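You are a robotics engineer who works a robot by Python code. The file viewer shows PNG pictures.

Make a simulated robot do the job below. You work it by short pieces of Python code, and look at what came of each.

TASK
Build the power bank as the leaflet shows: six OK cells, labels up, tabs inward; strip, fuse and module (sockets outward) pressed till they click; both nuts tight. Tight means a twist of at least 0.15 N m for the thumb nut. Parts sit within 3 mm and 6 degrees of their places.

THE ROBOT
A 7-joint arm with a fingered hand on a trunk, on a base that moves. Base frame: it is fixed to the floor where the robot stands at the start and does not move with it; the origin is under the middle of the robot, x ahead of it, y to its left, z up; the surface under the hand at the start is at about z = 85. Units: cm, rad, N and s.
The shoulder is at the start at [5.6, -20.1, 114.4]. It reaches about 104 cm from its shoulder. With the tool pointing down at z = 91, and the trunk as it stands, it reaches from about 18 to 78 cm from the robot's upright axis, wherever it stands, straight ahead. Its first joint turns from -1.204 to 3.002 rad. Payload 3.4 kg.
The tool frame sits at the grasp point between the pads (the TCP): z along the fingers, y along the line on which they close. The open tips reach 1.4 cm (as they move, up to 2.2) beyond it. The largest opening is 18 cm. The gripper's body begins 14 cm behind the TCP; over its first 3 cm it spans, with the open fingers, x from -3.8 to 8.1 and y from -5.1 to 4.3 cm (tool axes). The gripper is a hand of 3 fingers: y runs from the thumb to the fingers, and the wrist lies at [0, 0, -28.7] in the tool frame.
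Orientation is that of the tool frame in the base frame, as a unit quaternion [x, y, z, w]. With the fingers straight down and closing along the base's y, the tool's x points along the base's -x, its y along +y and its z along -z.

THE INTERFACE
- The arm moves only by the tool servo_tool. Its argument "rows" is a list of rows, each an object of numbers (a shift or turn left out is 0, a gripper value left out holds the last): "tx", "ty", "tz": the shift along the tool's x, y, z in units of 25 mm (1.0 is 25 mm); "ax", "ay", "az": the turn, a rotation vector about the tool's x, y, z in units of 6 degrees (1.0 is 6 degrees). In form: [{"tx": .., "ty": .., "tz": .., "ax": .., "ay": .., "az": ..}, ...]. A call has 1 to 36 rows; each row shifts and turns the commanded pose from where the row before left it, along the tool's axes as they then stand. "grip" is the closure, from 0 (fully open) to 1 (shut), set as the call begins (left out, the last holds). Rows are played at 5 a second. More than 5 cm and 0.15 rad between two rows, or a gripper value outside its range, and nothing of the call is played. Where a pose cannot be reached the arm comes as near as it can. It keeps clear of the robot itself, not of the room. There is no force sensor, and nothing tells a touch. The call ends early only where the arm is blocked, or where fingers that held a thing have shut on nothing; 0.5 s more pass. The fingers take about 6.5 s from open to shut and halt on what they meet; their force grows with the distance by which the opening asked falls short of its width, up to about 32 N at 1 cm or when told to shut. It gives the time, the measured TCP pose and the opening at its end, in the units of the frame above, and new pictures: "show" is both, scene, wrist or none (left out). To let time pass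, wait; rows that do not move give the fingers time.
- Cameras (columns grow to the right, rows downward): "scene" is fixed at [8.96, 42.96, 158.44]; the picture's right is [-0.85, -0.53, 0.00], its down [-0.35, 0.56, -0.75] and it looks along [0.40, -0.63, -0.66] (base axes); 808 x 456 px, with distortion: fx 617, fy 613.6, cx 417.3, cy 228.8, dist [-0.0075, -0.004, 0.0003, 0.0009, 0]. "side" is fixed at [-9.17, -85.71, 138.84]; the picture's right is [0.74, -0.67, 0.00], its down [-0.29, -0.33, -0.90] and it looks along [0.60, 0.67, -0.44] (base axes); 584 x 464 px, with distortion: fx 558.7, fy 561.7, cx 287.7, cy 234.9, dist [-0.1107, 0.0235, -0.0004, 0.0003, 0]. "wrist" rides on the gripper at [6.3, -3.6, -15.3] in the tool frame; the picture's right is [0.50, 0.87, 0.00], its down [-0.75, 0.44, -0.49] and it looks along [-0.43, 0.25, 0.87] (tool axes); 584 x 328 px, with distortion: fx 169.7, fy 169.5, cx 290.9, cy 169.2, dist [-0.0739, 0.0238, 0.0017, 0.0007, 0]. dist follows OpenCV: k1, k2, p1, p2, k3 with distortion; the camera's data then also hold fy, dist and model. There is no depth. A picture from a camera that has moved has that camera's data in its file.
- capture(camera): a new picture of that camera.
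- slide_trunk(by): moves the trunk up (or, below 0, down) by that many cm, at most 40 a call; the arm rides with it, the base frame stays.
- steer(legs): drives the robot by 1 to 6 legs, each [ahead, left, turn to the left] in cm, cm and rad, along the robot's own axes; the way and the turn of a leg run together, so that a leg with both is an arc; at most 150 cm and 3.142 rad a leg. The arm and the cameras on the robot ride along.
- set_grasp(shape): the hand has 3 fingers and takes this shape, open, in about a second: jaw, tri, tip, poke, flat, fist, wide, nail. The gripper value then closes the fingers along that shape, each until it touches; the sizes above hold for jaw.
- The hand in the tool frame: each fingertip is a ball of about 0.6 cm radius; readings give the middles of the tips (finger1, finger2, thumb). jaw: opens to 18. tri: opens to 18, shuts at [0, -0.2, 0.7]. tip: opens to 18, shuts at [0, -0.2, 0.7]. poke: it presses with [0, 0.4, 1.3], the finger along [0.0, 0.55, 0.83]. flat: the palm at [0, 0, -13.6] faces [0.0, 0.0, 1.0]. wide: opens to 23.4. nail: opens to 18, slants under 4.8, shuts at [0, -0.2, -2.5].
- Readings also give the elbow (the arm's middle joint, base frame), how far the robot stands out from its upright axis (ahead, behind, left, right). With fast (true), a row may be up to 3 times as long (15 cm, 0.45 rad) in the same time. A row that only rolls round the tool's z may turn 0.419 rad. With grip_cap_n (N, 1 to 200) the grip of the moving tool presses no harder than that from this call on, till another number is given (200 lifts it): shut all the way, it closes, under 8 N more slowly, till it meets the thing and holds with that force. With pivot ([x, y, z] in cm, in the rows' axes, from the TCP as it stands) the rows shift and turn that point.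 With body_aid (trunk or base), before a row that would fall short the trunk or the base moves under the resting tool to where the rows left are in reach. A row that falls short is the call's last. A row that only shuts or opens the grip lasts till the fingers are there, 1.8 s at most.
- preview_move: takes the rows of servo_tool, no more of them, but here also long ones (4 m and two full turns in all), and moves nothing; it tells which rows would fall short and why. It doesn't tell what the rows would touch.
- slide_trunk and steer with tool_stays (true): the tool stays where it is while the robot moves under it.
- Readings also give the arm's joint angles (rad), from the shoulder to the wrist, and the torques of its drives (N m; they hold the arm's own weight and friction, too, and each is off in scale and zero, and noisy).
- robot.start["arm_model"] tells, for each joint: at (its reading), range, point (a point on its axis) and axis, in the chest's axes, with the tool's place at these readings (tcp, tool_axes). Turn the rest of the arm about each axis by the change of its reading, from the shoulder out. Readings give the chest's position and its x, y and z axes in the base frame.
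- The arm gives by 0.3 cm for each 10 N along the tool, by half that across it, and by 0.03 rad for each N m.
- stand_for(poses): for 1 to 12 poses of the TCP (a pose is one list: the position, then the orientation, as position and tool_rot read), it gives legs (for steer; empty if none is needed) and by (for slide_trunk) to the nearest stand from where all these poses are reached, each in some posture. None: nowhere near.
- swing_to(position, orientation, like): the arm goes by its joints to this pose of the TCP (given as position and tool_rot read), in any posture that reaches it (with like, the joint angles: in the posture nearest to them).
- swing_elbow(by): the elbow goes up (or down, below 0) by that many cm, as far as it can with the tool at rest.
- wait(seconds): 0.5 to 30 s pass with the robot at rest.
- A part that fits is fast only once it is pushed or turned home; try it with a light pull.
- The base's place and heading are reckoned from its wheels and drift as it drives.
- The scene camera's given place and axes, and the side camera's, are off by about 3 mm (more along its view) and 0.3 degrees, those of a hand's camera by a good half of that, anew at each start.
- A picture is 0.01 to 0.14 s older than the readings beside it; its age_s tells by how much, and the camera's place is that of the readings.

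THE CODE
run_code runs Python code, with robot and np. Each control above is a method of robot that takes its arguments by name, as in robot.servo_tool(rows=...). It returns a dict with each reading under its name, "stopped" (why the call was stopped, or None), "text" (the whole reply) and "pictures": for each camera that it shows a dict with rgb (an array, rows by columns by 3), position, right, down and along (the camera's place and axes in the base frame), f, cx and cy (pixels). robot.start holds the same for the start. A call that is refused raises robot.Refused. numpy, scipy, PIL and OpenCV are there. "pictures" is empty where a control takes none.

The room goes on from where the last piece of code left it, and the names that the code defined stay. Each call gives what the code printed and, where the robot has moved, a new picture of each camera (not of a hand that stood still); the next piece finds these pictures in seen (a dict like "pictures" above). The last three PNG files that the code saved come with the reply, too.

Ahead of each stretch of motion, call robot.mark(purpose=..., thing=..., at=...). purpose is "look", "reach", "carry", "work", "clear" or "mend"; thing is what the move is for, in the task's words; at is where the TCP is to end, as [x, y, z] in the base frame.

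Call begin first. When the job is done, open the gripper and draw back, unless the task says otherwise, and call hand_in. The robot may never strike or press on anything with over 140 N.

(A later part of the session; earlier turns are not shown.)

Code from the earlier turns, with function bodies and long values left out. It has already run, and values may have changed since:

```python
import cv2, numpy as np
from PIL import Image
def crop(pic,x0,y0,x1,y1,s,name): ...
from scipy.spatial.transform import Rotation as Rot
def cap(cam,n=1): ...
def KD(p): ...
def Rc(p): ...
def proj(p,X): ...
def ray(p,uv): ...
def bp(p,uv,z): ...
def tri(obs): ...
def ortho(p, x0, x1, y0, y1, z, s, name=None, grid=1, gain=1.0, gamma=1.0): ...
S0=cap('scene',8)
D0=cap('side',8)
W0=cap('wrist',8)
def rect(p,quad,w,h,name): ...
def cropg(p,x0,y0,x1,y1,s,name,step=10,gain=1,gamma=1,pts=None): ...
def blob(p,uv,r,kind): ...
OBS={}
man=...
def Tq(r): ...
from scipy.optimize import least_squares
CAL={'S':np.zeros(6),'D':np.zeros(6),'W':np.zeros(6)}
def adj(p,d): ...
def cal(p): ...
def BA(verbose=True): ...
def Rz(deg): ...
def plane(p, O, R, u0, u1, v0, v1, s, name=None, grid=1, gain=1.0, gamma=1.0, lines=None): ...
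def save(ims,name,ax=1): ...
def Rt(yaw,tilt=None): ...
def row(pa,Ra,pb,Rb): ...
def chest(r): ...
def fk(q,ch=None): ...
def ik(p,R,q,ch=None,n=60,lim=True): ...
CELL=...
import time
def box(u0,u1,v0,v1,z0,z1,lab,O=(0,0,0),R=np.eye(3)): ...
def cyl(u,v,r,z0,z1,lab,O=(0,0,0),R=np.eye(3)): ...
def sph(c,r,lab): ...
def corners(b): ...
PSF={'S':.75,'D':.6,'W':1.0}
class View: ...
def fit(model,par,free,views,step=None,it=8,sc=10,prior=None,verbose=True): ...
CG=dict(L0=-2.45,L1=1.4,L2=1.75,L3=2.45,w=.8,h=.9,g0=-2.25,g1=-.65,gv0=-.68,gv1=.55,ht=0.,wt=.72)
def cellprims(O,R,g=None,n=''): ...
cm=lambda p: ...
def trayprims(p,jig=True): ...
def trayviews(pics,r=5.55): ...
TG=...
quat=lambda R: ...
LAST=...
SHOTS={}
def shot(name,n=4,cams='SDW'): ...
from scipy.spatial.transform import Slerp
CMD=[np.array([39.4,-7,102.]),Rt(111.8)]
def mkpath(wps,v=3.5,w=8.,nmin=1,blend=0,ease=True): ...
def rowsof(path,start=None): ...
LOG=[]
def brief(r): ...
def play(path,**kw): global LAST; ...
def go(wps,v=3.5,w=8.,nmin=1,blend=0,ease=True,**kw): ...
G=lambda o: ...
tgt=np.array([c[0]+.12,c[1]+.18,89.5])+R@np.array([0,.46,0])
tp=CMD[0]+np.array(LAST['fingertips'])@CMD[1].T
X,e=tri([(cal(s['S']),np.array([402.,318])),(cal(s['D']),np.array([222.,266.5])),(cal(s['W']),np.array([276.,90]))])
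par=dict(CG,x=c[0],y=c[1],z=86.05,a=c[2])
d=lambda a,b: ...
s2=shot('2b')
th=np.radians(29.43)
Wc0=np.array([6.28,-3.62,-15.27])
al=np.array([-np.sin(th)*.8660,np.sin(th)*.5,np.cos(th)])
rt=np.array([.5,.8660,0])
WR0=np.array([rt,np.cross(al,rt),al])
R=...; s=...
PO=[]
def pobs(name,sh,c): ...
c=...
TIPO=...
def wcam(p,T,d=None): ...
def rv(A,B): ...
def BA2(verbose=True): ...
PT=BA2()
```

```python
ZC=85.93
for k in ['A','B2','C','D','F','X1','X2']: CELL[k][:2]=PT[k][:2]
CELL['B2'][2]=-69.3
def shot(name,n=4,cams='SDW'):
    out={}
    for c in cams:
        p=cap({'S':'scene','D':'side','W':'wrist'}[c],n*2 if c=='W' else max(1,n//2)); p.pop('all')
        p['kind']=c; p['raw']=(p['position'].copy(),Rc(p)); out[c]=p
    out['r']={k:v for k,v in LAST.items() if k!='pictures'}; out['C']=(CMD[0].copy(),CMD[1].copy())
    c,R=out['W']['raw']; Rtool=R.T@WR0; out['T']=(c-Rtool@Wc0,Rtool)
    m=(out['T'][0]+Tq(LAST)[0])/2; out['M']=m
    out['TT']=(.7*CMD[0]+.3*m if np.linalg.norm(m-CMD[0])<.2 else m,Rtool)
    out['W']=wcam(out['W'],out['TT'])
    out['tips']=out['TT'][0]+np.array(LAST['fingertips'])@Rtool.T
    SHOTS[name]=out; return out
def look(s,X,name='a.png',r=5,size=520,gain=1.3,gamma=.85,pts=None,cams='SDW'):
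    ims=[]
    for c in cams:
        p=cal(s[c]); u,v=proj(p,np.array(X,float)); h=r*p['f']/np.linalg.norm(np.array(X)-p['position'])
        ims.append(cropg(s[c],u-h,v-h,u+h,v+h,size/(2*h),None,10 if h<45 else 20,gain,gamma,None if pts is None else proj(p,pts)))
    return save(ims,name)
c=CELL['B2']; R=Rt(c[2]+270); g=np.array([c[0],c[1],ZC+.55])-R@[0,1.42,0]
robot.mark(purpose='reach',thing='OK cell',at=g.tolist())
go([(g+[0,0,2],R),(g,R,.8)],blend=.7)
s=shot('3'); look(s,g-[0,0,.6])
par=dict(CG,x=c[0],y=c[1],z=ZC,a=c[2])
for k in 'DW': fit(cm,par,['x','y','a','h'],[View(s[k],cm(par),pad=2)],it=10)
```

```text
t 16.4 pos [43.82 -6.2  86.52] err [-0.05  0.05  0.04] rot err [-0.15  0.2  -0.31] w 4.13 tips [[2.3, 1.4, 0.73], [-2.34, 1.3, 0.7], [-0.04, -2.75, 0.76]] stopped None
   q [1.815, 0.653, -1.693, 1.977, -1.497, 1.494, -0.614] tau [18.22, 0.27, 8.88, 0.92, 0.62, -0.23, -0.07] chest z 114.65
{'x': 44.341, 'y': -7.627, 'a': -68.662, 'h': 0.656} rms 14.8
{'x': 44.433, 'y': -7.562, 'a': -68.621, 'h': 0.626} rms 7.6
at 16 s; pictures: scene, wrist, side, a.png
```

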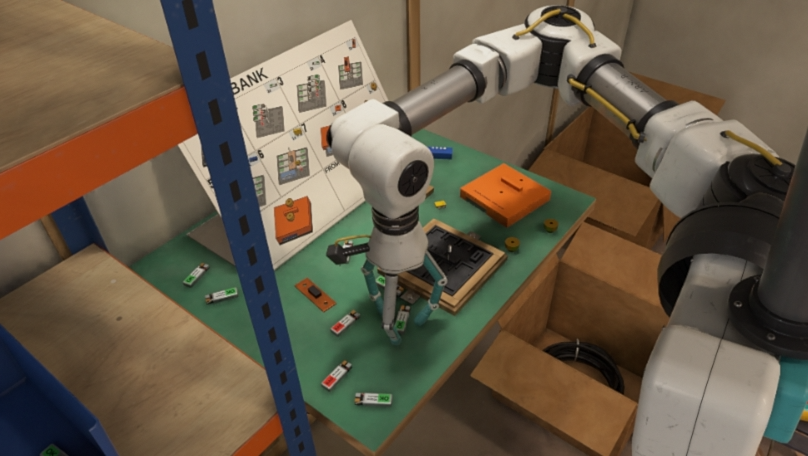

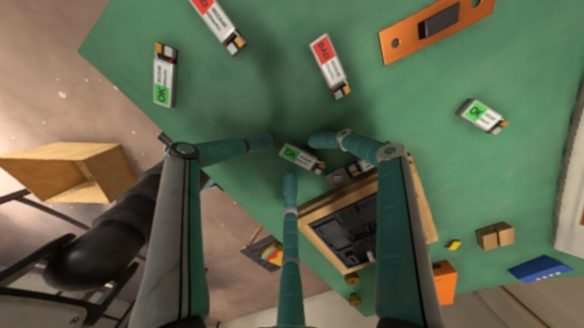

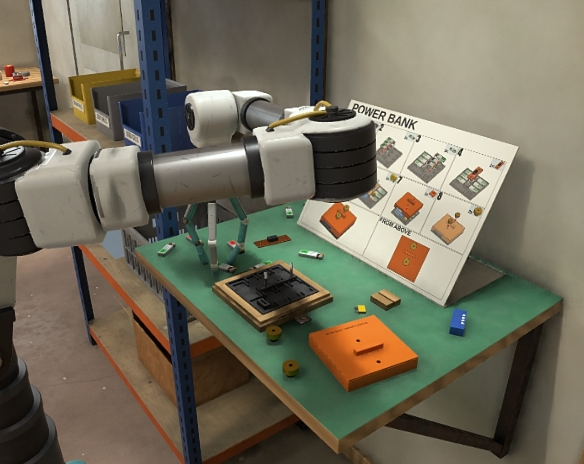

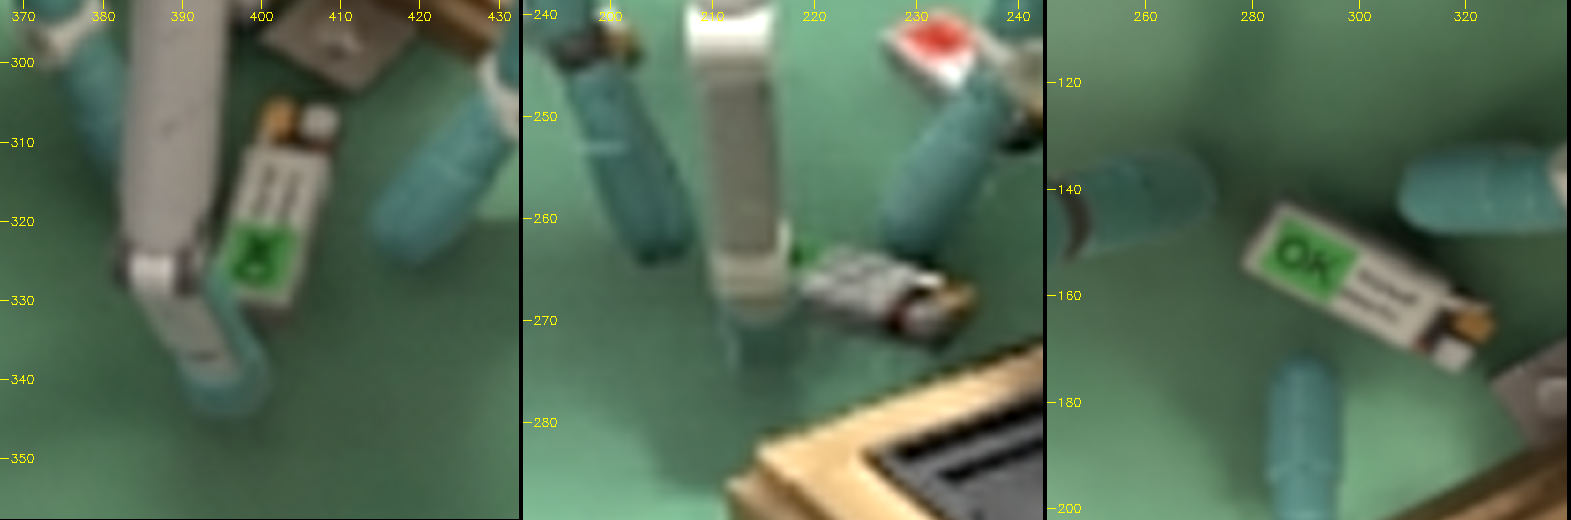

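```python
go([(CMD[0]+[0,0,-.08],None)],nmin=6,grip=1.0,grip_cap_n=8)
s=shot('4'); look(s,g-[0,0,.6])
def fingermask(s,c,r=.8):
    p=cal(s[c]); m=np.zeros(p['rgb'].shape[:2],np.uint8); o,R=s['TT']
    for t in np.array(s['r']['fingertips']):
        e=np.r_[t[:2]/np.linalg.norm(t[:2]),0]; rr=np.linalg.norm(t[:2])
        J=[t,t+e*1.9+[0,0,-2.3],e*(4.6+.45*rr)+[0,0,-6.2],e*3.2+[0,0,-13]]
        for a,b in zip(J[:-1],J[1:]):
            for x in np.linspace(a,b,12):
                X=o+R@x; u=proj(p,X); cv2.circle(m,(int(u[0]*8),int(u[1]*8)),int(8*(1+r*p['f']/((X-p['position'])@p['along']))),1,-1,8,3)
    return m>0
def R3(p): return Rz(p['a'])@Rot.from_euler('YX',[p.get('ap',0),p.get('ar',0)],degrees=True).as_matrix()
cm=lambda p: cellprims([p['x'],p['y'],p['z']],R3(p),p)
def fv(s,prims,cams='SDW',pad=2): return [View(s[k],prims,pad=pad,mask=fingermask(s,k)) for k in cams]
par=dict(CG,x=c[0],y=c[1],z=ZC,a=c[2])
par=fit(cm,par,['x','y','a'],fv(s,cm(par),'W'),it=10)
print(s['TT'][1].T@(np.array([par['x'],par['y'],par['z']])-s['TT'][0]))
```

```text
t 19.0 pos [43.69 -6.22 86.37] err [-0.18  0.03 -0.03] rot err [-0.15  0.2  -0.31] w 1.29 tips [[1.23, 0.77, 0.67], [-1.34, 0.72, 0.66], [-0.02, -0.75, 0.59]] stopped None
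   q [1.813, 0.653, -1.693, 1.979, -1.501, 1.492, -0.611] tau [18.16, 0.29, 9.08, 0.96, 0.72, -0.21, -0.02] chest z 114.65
{'x': 44.368, 'y': -7.99, 'a': -67.027} rms 11.8
[-0.10049322  1.82313008  0.47273258]
at 19 s; pictures: scene, wrist, side, a.png
```

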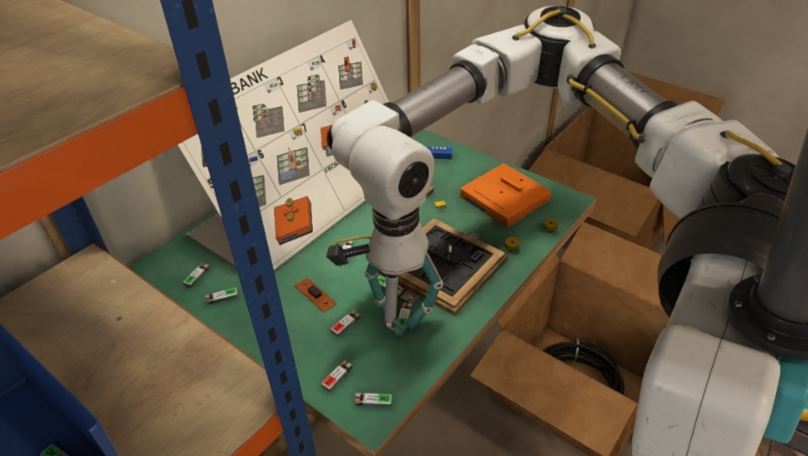

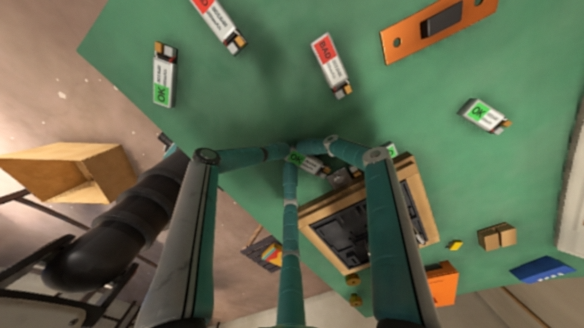

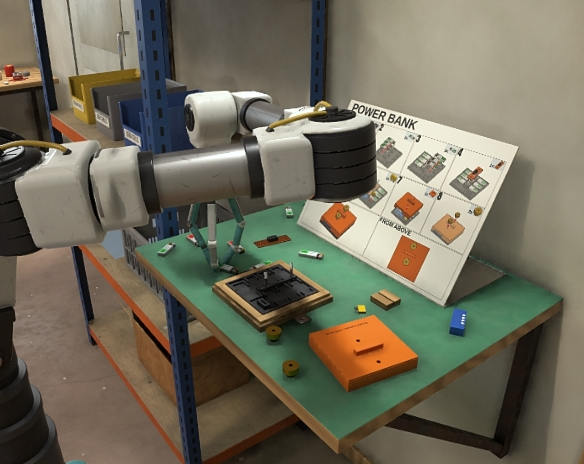

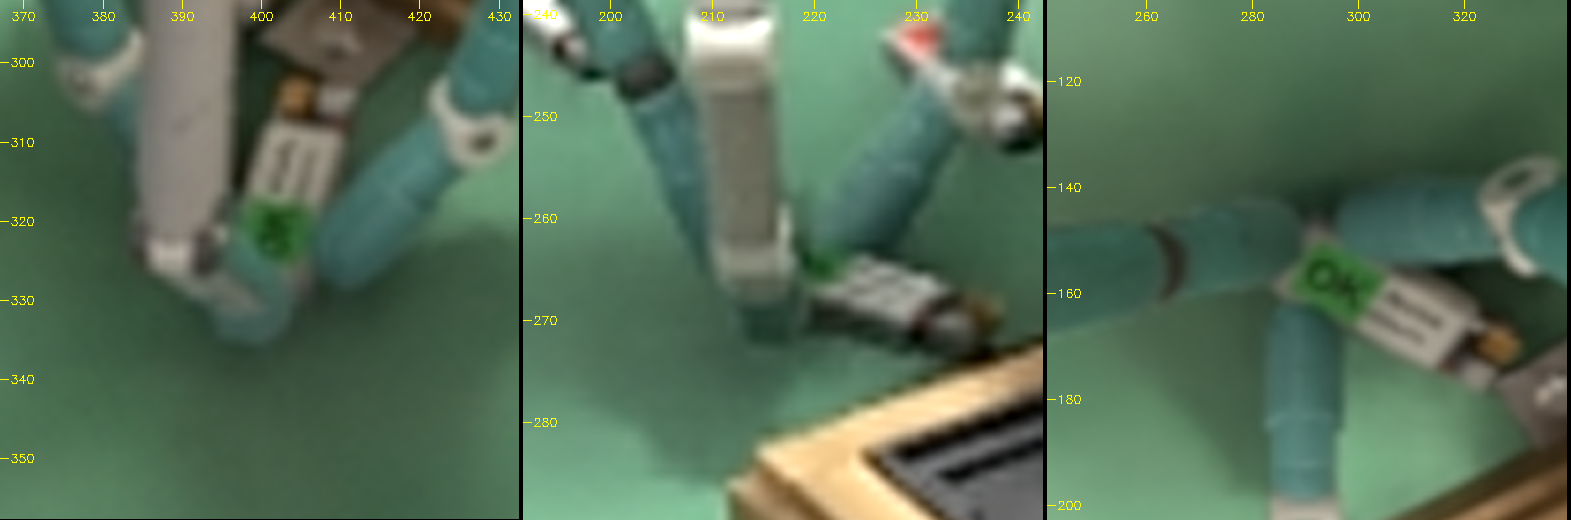

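```python
par=dict(CG,x=44.55,y=-8.2,z=ZC,a=-68,ap=0,ar=0)
vs=fv(s,cm(par))
for i in range(2): par=fit(cm,par,['x','y','z','a','ap','ar'],vs,it=10,step={'ar':3,'ap':1.5})
print(s['TT'][1].T@(np.array([par['x'],par['y'],par['z']])-s['TT'][0]))
save([v.resid(cm(par),7) for v in vs],'a.png',0)
look(s,[44.5,-8,85.8],'b.png',r=3.5,gain=1.6);
print(LAST['text'])
```

```text
{'x': 44.514, 'y': -8.298, 'z': 85.903, 'a': -68.616, 'ap': 0.698, 'ar': 2.291} rms 9.2
{'x': 44.514, 'y': -8.298, 'z': 85.903, 'a': -68.616, 'ap': 0.698, 'ar': 2.291} rms 9.2
[-0.07127315  2.16288519  0.49939147]
time_s: 19.0
position: [43.69, -6.22, 86.37]
tool_rot: [0.984, 0.177, -0.002, 0.001]
grip_width: 1.29
shape: jaw
fingertips: [[1.23, 0.77, 0.67], [-1.34, 0.72, 0.66], [-0.02, -0.75, 0.59]]
joint angles: [1.813, 0.653, -1.693, 1.979, -1.501, 1.492, -0.611]
joint torques: [18.16, 0.29, 9.08, 0.96, 0.72, -0.21, -0.02]
elbow: [37.65, -40.99, 118.02]
joints allow a turn about the tool's z of: [3.665, -2.269]
trunk travel left (down, up): [-25.2, 29.0]
robot x, y, heading: [0.1, -0.09, -0.002]
stands out: [54.8, 25.6, 23.8, 48.4]
chest position: [4.06, -0.39, 114.65]
chest axes: [[0.9923, 0.0004, -0.1235], [0.0, 1.0, 0.0036], [0.1235, -0.0035, 0.9923]]
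at 19 s; pictures: a.png, b.png
```

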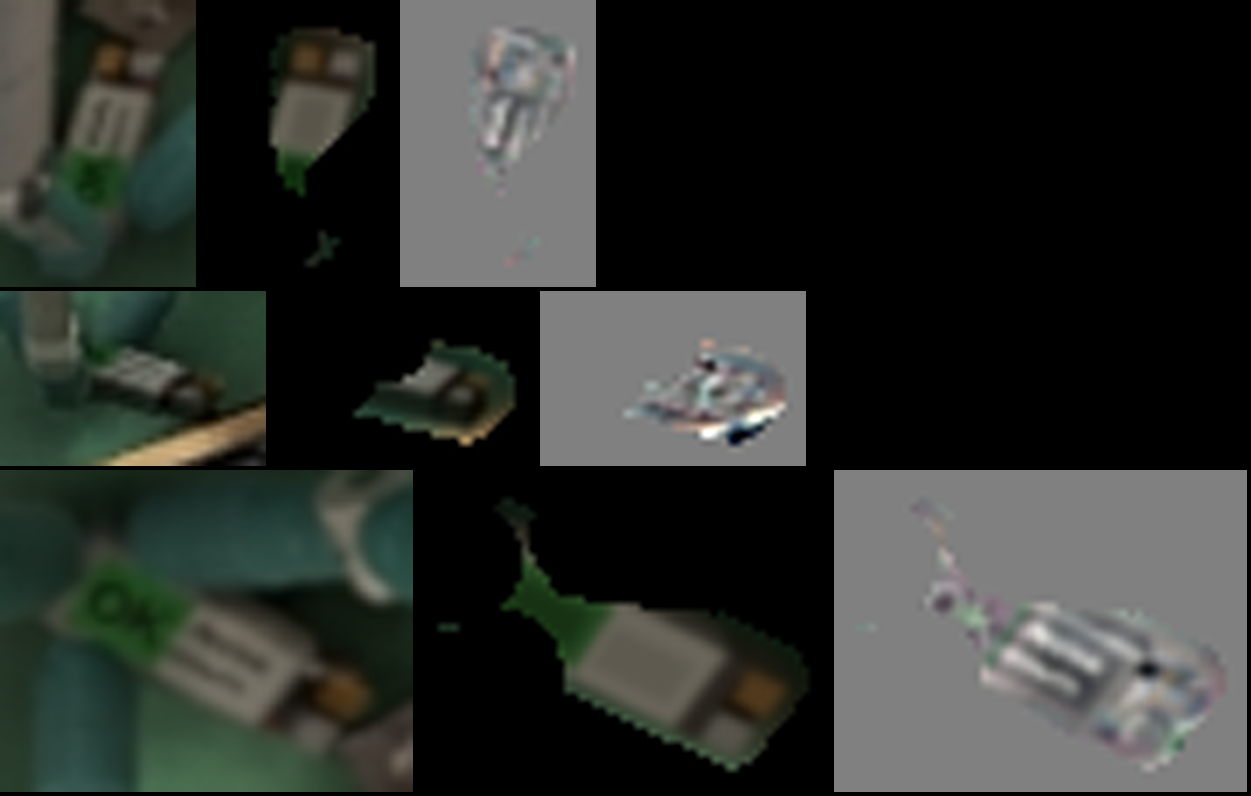

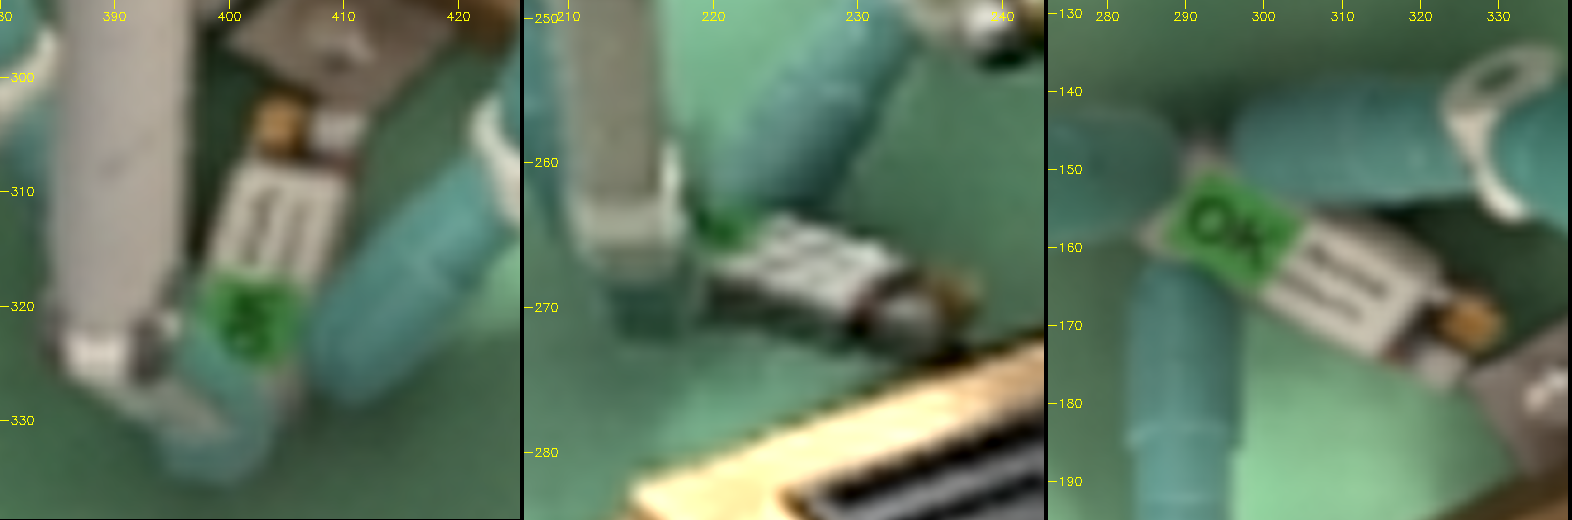

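```python
def inhand(s,par): return s['TT'][1].T@(np.array([par['x'],par['y'],par['z']])-s['TT'][0]), s['TT'][1].T@R3(par)
H=inhand(s,par)
TG.update(x=TG['x']+.1,y=TG['y']+.13,z=TG['z']-.12)
vs=trayviews((S0,D0,W0),5.5)
TG=fit(trayprims,TG,['x','y','z','a'],vs,it=5,sc=5,step={'a':.3})
TG=fit(trayprims,TG,['x','y','z','a','hw','tw','pw','v0','v1','rh','rw'],vs,it=4,sc=5,step={'a':.3})
def T2W(u,v,z,T=None):
    T=T or TG; return np.array([T['x'],T['y'],T['z']])+Rz(T['a'])@np.array([u,v,z],float)
def W2T(X,T=None):
    T=T or TG; return (np.array(X)-[T['x'],T['y'],T['z']])@Rz(T['a'])
def toolfor(X,Rp,H):
    R=Rp@H[1].T; return np.array(X)-R@H[0],R
VC=2.87
R=Rt(TG['a']+180-.9); X=T2W(TG['u1'],VC,.8+.9); tgt=X-R@H[0]
robot.mark(purpose='carry',thing='OK cell',at=(tgt-[0,0,.6]).tolist())
go([(CMD[0]+[0,0,4.2],None,1.2),(tgt+[0,0,1.7],R),(tgt,R,.8)],v=2.5,blend=1.2)
s=shot('5'); look(s,X,r=4.5,gain=1.6);
```

```text
{'x': 45.048, 'y': -21.105, 'z': 86.703, 'a': -5.252} rms 6.0
{'x': 45.047, 'y': -21.107, 'z': 86.704, 'a': -5.26, 'hw': 0.347, 'tw': 0.376, 'pw': 0.816, 'v0': 0.308, 'v1': 5.45, 'rh': 0.847, 'rw': 0.279} rms 6.0
t 22.1 pos [ 47.22 -16.2   88.94] err [-0.1   0.06  0.04] rot err [-0.23 -0.1   0.2 ] w 1.21 tips [[1.23, 0.73, 0.66], [-1.27, 0.8, 0.65], [-0.02, -0.75, 0.59]] stopped None
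   q [1.864, 0.894, -1.693, 1.946, -1.473, 1.546, -0.422] tau [17.04, -0.58, 9.02, 0.75, 0.68, -0.28, -0.08] chest z 114.71
at 22 s; pictures: scene, wrist, side, a.png
```

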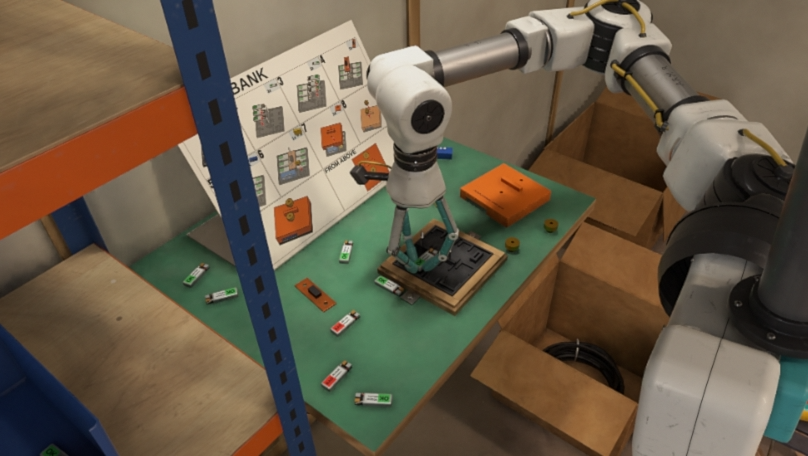

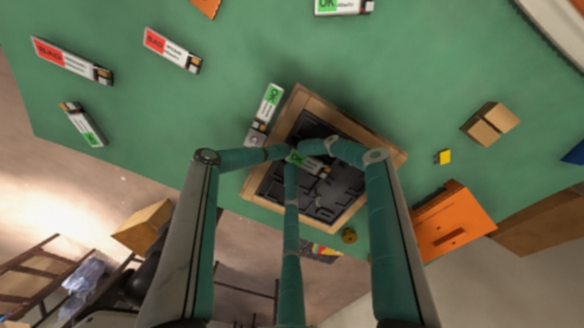

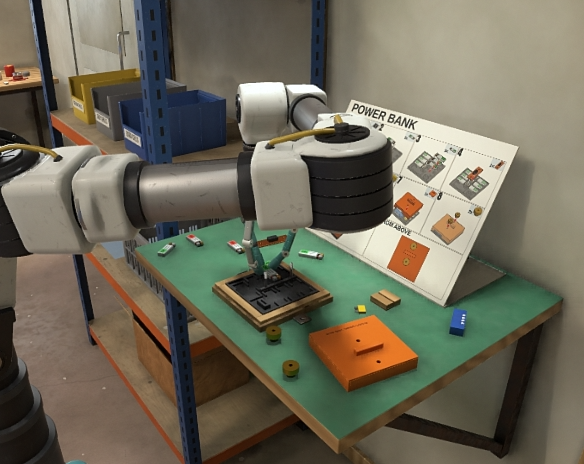

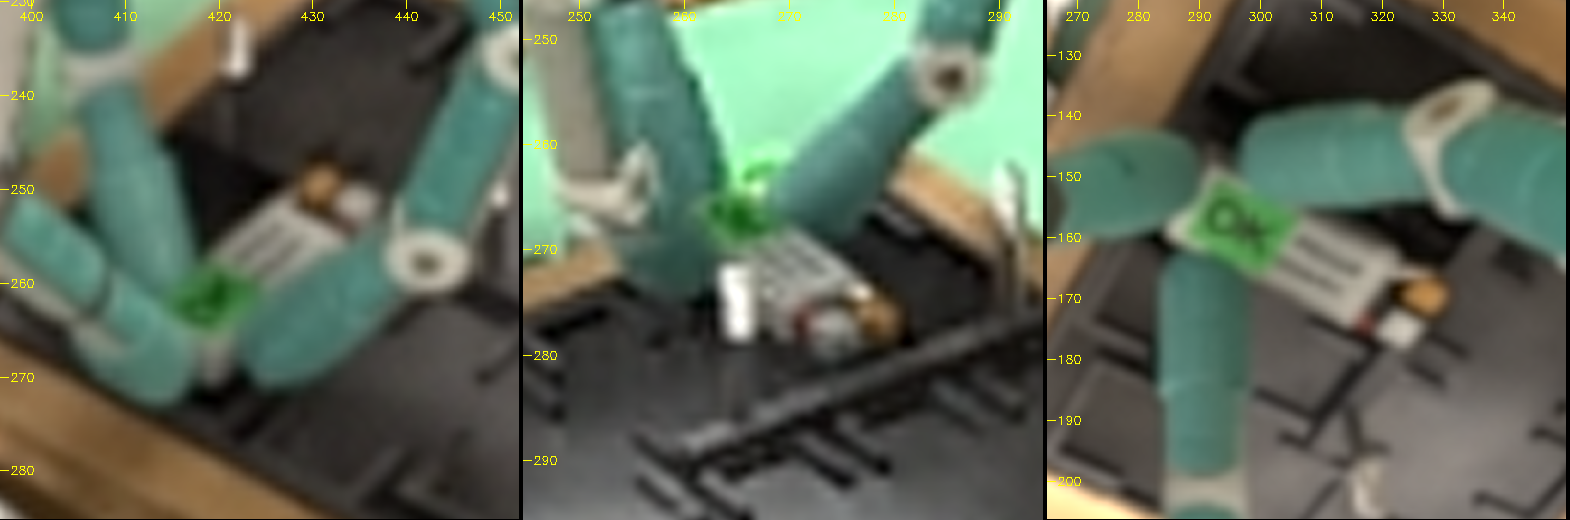

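```python
def jigprims(p):
    O=[p['x'],p['y'],p['z']]; R=Rz(p['a']); O=np.array(O)+R@[p['ju'],p['jv'],0]; B=lambda *a: box(*a,O=O,R=R)
    J,h,K,Kv,zb=p['J'],p['jh'],p['K'],p['Kv'],p['zb']; wl=('wu','wv','floor'); r=p['rim']
    return [B(J,K,-K,K,zb,h,'j1'),B(-K,-J,-K,K,zb,h,'j2'),B(-J,J,J,K,zb,h,'j3'),B(-J,J,-K,-J,zb,h,'j4'),B(-K,K,-Kv,Kv,p['zt'],zb,'j5'),
      B(r-.25,r,-r,r,0,p['rimh'],wl),B(-r,r,r-.25,r,0,p['rimh'],wl),B(-r,r,-r,.25-r,0,p['rimh'],wl)]
TG.update(jv=0.,K=7.3,Kv=7.9,zb=-.4,zt=-1.6,jh=.35,rim=5.85,rimh=.35)
full=lambda p: trayprims(p,False)+jigprims(p)
vs=[View(p,jigprims(TG),pad=2) for p in (S0,D0,W0)]
TG=fit(full,TG,['ju','jv','J','jh','K','Kv','zb','zt','rim','rimh'],vs,it=5,sc=5)
TRAY=full(TG)
def locw(s,extra=[],show=None):
    # shift of the wrist camera that makes the tray fit
    m=fingermask(s,'W',.85)
    v=View(s['W'],jigprims(TG),pad=2,mask=m)
    p=fit(lambda p: full(p)+[(b[0],b[1],b[2],b[3],b[4]+[p['x']-TG['x'],p['y']-TG['y'],p['z']-TG['z']],b[5]) for b in extra],TG,['x','y','z','a'],[v],it=5,sc=5,step={'a':.3},verbose=False)
    d=np.array([p[k]-TG[k] for k in 'xyza']); print('tray seen from wrist is off by',d.round(3))
    if show: Image.fromarray(v.resid(full(p)+extra,3)).save(show)
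    return d
def partpar(s,H,g):
    X=s['TT'][0]+s['TT'][1]@H[0]; a,ap,ar=Rot.from_matrix(s['TT'][1]@H[1]).as_euler('ZYX',degrees=True)
    return dict(g,x=X[0],y=X[1],z=X[2],a=a,ap=ap,ar=ar)
def tshow(p,n=''): print(n,'tray uvz',W2T([p['x'],p['y'],p['z']]).round(3),'yaw %.2f pitch %.2f roll %.2f'%((p['a']-TG['a']+180)%360-180,p.get('ap',0),p.get('ar',0)))
par=partpar(s,H,CG); tshow(par,'pred')
d=locw(s,cm(par),'b.png')
mod=lambda p: TRAY+cm(p)
for cams in ('SD','SDW'):
    vs=fv(s,cm(par),cams)
    p2=fit(mod,par,['x','y','z','a','ap','ar'],vs,it=10,step={'ar':3,'ap':1.5},verbose=False); tshow(p2,cams)
for cams in 'SDW': tshow(fit(mod,p2,['x','y','a'],fv(s,cm(par),cams),verbose=False),cams)
save([v.resid(mod(p2),7) for v in vs],'a.png',0);
```

```text
{'ju': 0.011, 'jv': -0.014, 'J': 6.057, 'jh': 0.297, 'K': 7.471, 'Kv': 7.582, 'zb': -0.469, 'zt': -1.985, 'rim': 5.863, 'rimh': 0.321} rms 16.1
pred tray uvz [1.686 2.874 1.724] yaw -89.84 pitch 0.56 roll 2.67
tray seen from wrist is off by [ 0.097 -0.025 -0.071  0.04 ]
SD tray uvz [1.617 2.768 1.788] yaw -89.87 pitch 3.70 roll 7.05
SDW tray uvz [1.716 2.736 1.701] yaw -90.18 pitch 2.82 roll 1.43
S tray uvz [1.716 2.692 1.701] yaw -90.67 pitch 2.82 roll 1.43
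D tray uvz [1.803 2.762 1.701] yaw -94.45 pitch 2.82 roll 1.43
W tray uvz [1.717 2.736 1.701] yaw -90.14 pitch 2.82 roll 1.43
at 22 s; pictures: b.png, a.png
```

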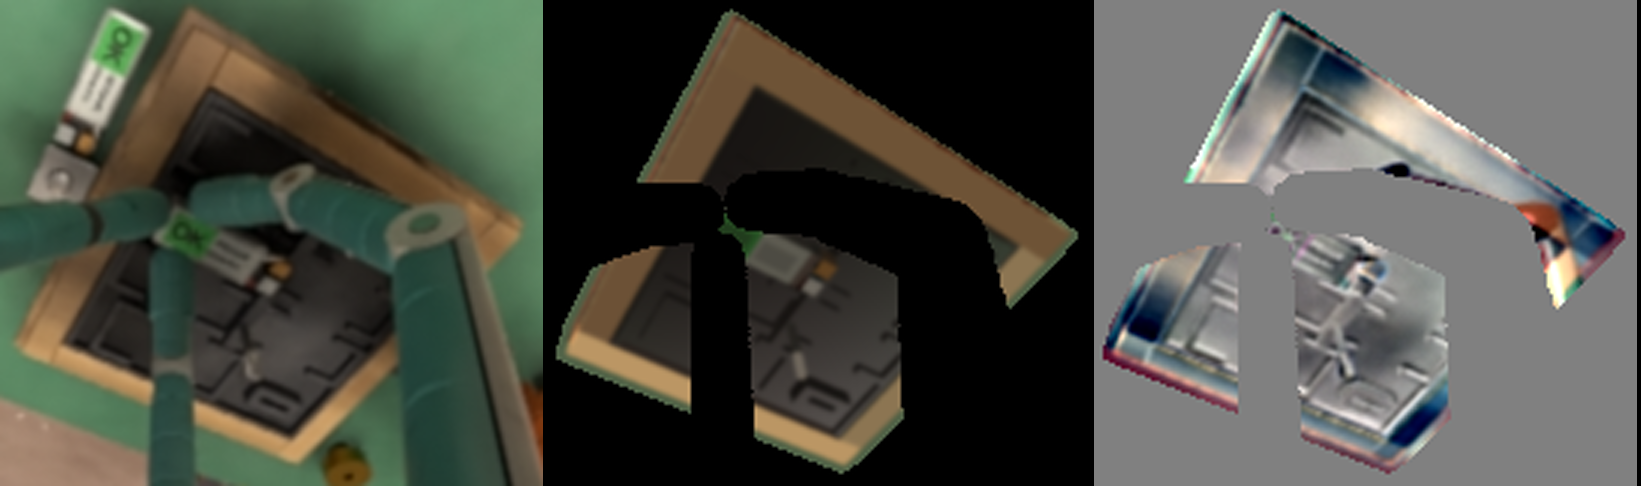

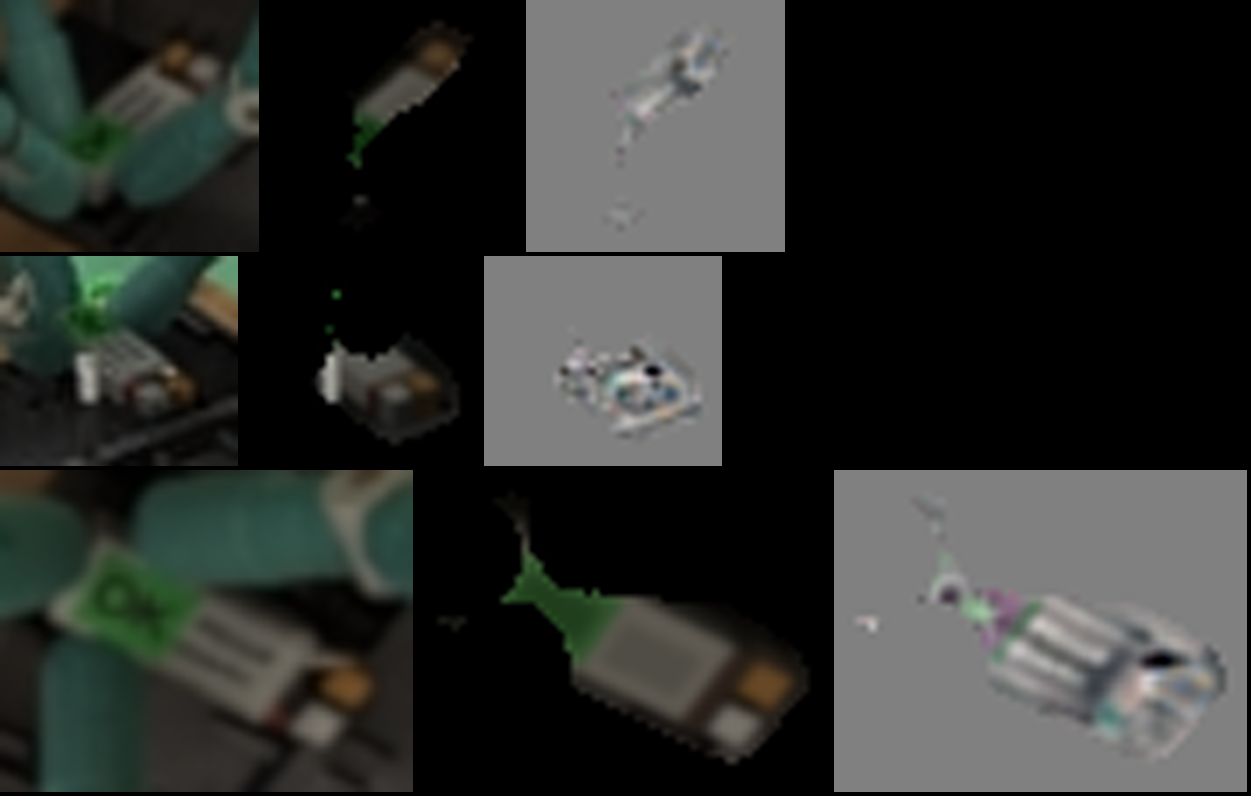

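```python
def resid(s,prims,show=False,psf=None):
    L,ids=s.labels(prims); h,w=s.im.shape[:2]; sg=getattr(s,'hp',3.)
    mf=s.m.astype(np.float32); den=cv2.GaussianBlur(mf,(0,0),sg)+1e-6
    hp=lambda a: a-cv2.GaussianBlur(a*mf,(0,0),sg)/den
    if not hasattr(s,'y'):
        s.lg=100*np.log(s.im+25); s.y=np.stack([hp(s.lg[...,k]) for k in range(3)],-1)
    cnt=np.bincount(L.ravel(),minlength=len(ids)); A=[]
    for i in range(1,len(ids)):
        if cnt[i]==0: continue
        a=cv2.resize((L==i).astype(np.float32),(2*w,2*h),interpolation=cv2.INTER_AREA)
        A.append(hp(cv2.resize(cv2.GaussianBlur(a,(0,0),(psf or PSF[s.kind])*2),(w,h),interpolation=cv2.INTER_AREA)))
    A=np.stack(A,-1); Am=A[s.m].astype(float); y=s.y[s.m]
    c=np.linalg.solve(Am.T@Am+5e-2*np.eye(Am.shape[1]),Am.T@y)
    if show:
        f=lambda i: cv2.resize(np.clip(i,0,255).astype(np.uint8),None,fx=show,fy=show,interpolation=cv2.INTER_CUBIC)
        return save([f(s.im*1.3),f(128+1.5*s.y*s.m[...,None]),f(128+1.5*(A@c)*s.m[...,None])],None)
    return (Am@c-y).ravel()
View.resid=resid
def fingermask(s,c,r=.72):
    p=cal(s[c]); m=np.zeros(p['rgb'].shape[:2],np.uint8); o,R=s['TT']
    for t in np.array(s['r']['fingertips']):
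        e=np.r_[t[:2]/np.linalg.norm(t[:2]),0]; rr=np.linalg.norm(t[:2])
        J=[t,t+e*2.0+[0,0,-2.3],e*(4.6+.45*rr)+[0,0,-6.2],e*3.2+[0,0,-13]]; rad=[r-.14,r,r+.15,r+.2]
        for i in range(3):
            for x,q in zip(np.linspace(J[i],J[i+1],12),np.linspace(rad[i],rad[i+1],12)):
                X=o+R@x; u=proj(p,X); cv2.circle(m,(int(u[0]*8),int(u[1]*8)),int(8*(1+q*p['f']/((X-p['position'])@p['along']))),1,-1,8,3)
    return m>0
vs=[View(p,jigprims(TG),pad=2) for p in (S0,D0,W0)]+[View(wcam(SHOTS['1']['W'],SHOTS['1']['TT']),jigprims(TG),pad=2)]
t=time.time()
TG.update(Kv=7.9,zt=-1.6)
TG=fit(full,TG,['x','y','z','a','ju','jv','J','jh','K','Kv','zb','zt','hw','tw','pw','v0','v1','rh','rw'],vs,it=4,sc=8,step={'a':.3}); TRAY=full(TG)
d=locw(s,cm(p2),'b.png')
vs=fv(s,cm(p2))
p2=fit(mod,p2,['x','y','z','a','ap','ar'],vs,it=10,step={'ar':3,'ap':1.5},verbose=False); tshow(p2)
for cams in 'SDW': tshow(fit(mod,p2,['x','y','a'],fv(s,cm(par),cams),verbose=False),cams)
save([v.resid(mod(p2),7) for v in vs],'a.png',0); print(time.time()-t)
```

```text
{'x': 45.038, 'y': -21.101, 'z': 86.728, 'a': -5.265, 'ju': 0.035, 'jv': -0.016, 'J': 6.02, 'jh': 0.254, 'K': 7.446, 'Kv': 7.932, 'zb': -0.33, 'zt': -1.379, 'hw': 0.325, 'tw': 0.352, 'pw': 0.832, 'v0': 0.283, 'v1': 5.393, 'rh': 0.833, 'rw': 0.298} rms 8.0
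tray seen from wrist is off by [0.141 0.034 0.077 0.198]
 tray uvz [1.739 2.742 1.7  ] yaw -90.36 pitch 3.22 roll -0.21
S tray uvz [1.747 2.729 1.7  ] yaw -90.18 pitch 3.22 roll -0.21
D tray uvz [1.75  2.742 1.7  ] yaw -92.21 pitch 3.22 roll -0.21
W tray uvz [1.751 2.737 1.7  ] yaw -90.08 pitch 3.22 roll -0.21
45.6672797203064
at 22 s; pictures: b.png, a.png
```

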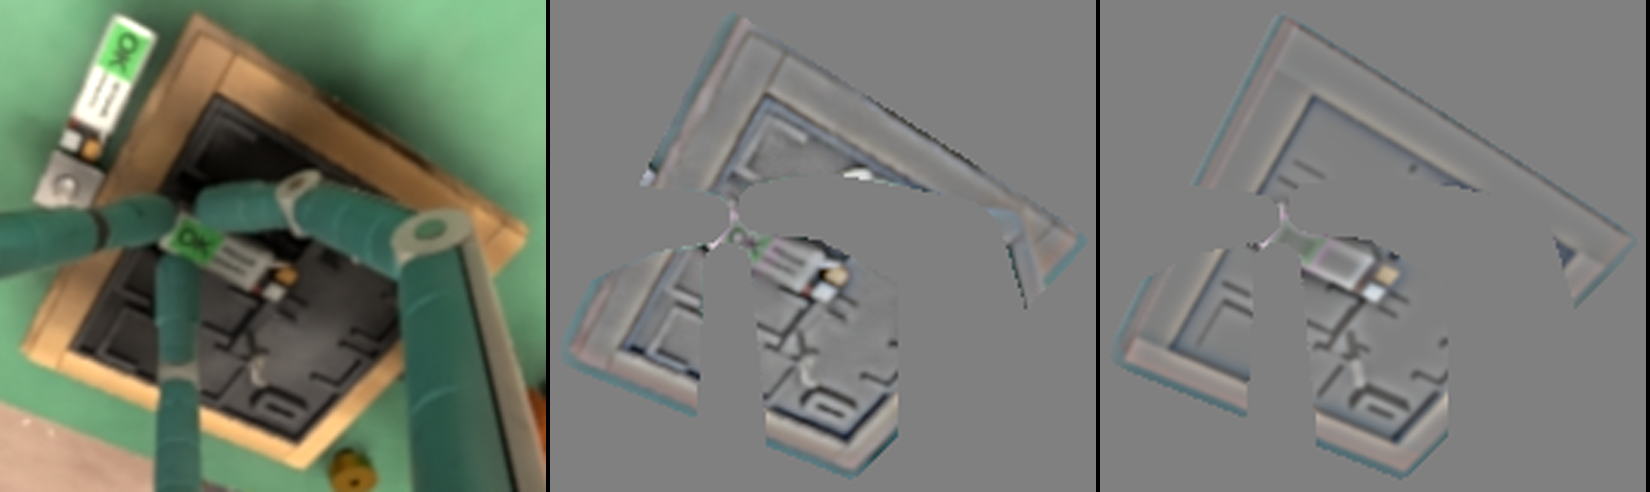

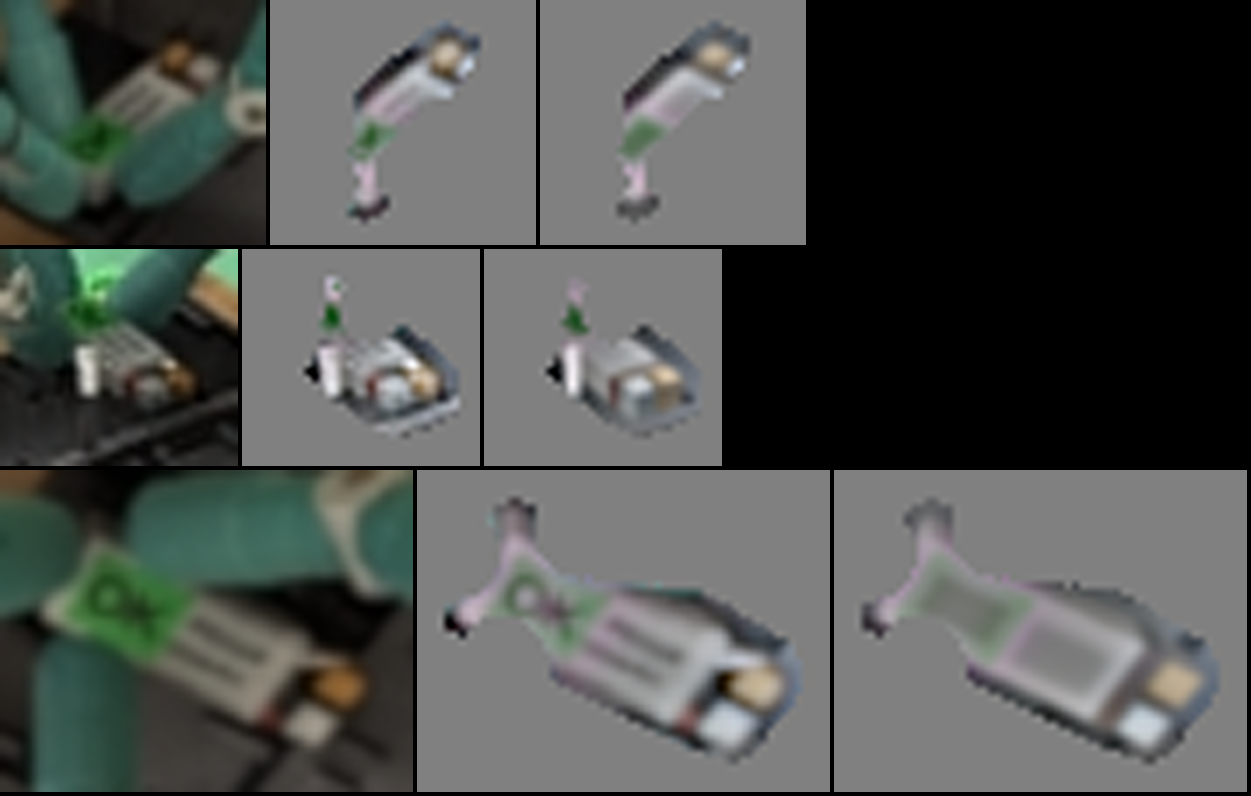

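```python
TR=Rz(TG['a'])
go([(CMD[0]+TR@[.0,.12,-.2],None),(CMD[0]+TR@[.0,.12,-.66],None)],v=.25)
s=shot('6'); H=inhand(SHOTS['5'],p2); par=partpar(s,H,CG); tshow(par,'pred')
vs=fv(s,cm(par)); p3=fit(mod,par,['x','y','z','a','ap','ar'],vs,it=10,step={'ar':3,'ap':1.5},verbose=False); tshow(p3)
look(s,T2W(1.7,2.87,1),r=4.5,gain=1.6);
```

```text
t 23.2 pos [ 47.24 -16.15  88.42] err [-0.09 -0.01  0.18] rot err [-0.12 -0.11  0.2 ] w 1.25 tips [[1.23, 0.73, 0.66], [-1.27, 0.8, 0.65], [-0.02, -0.75, 0.59]] stopped None
   q [1.855, 0.892, -1.696, 1.944, -1.482, 1.538, -0.422] tau [15.66, -0.14, 7.63, 1.12, 0.3, -0.21, -0.08] chest z 114.72
pred tray uvz [1.741 2.859 1.27 ] yaw -90.36 pitch 3.26 roll -0.11
 tray uvz [1.732 2.867 1.241] yaw -90.83 pitch 2.85 roll -0.12
at 23 s; pictures: scene, wrist, side, a.png
```

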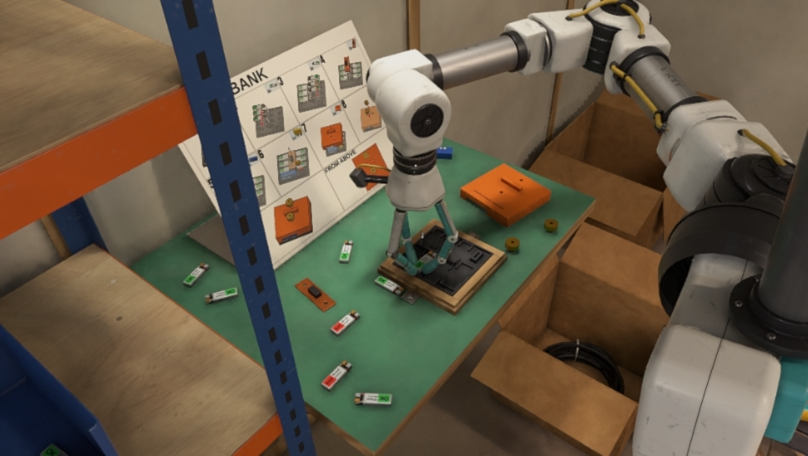

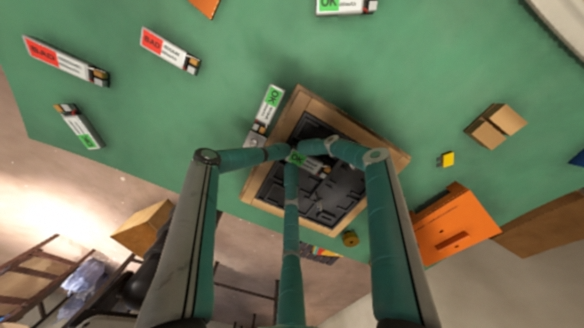

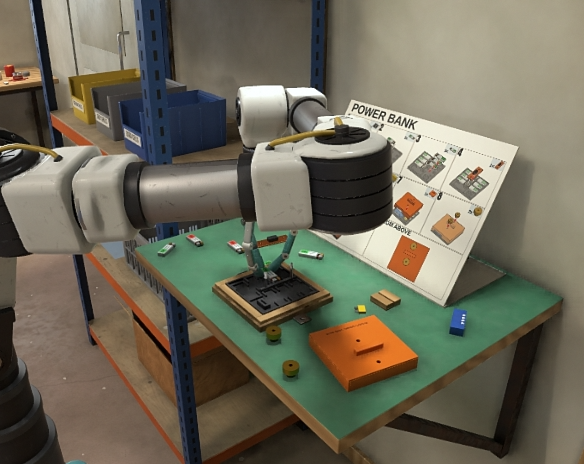

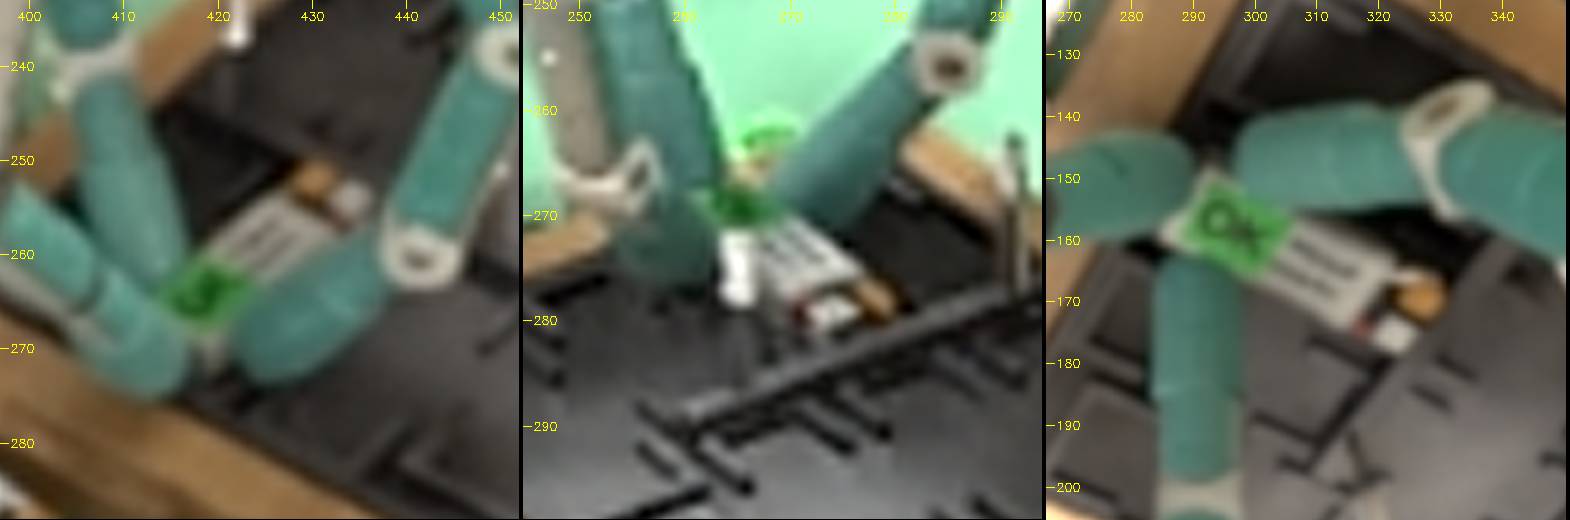

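```python
robot.mark(purpose='clear',thing='OK cell',at=(CMD[0]+[0,0,.15]).tolist())
go([(CMD[0]+[0,0,.15],None)],nmin=4,grip=G(3.4))
s=shot('7'); X=T2W(1.71,2.85,.8); par=dict(p3,x=X[0],y=X[1],z=X[2],ap=0)
vs=fv(s,cm(par)); p3=fit(mod,par,['x','y','z','a','ap','ar'],vs,it=10,step={'ar':3,'ap':1.5},verbose=False); tshow(p3)
look(s,T2W(1.7,2.87,1),r=4.5,gain=1.6);
```

```text
t 25.1 pos [ 47.22 -16.19  88.37] err [-0.11 -0.05 -0.02] rot err [-0.23 -0.1   0.2 ] w 3.42 tips [[2.12, 1.23, 0.83], [-2.11, 1.21, 0.67], [-0.07, -2.35, 0.7]] stopped None
   q [1.854, 0.892, -1.696, 1.944, -1.482, 1.539, -0.421] tau [17.75, -1.24, 9.54, 0.54, 0.75, -0.24, -0.08] chest z 114.71
 tray uvz [1.715 2.814 0.825] yaw -89.47 pitch 0.36 roll -0.06
at 25 s; pictures: scene, wrist, side, a.png
```

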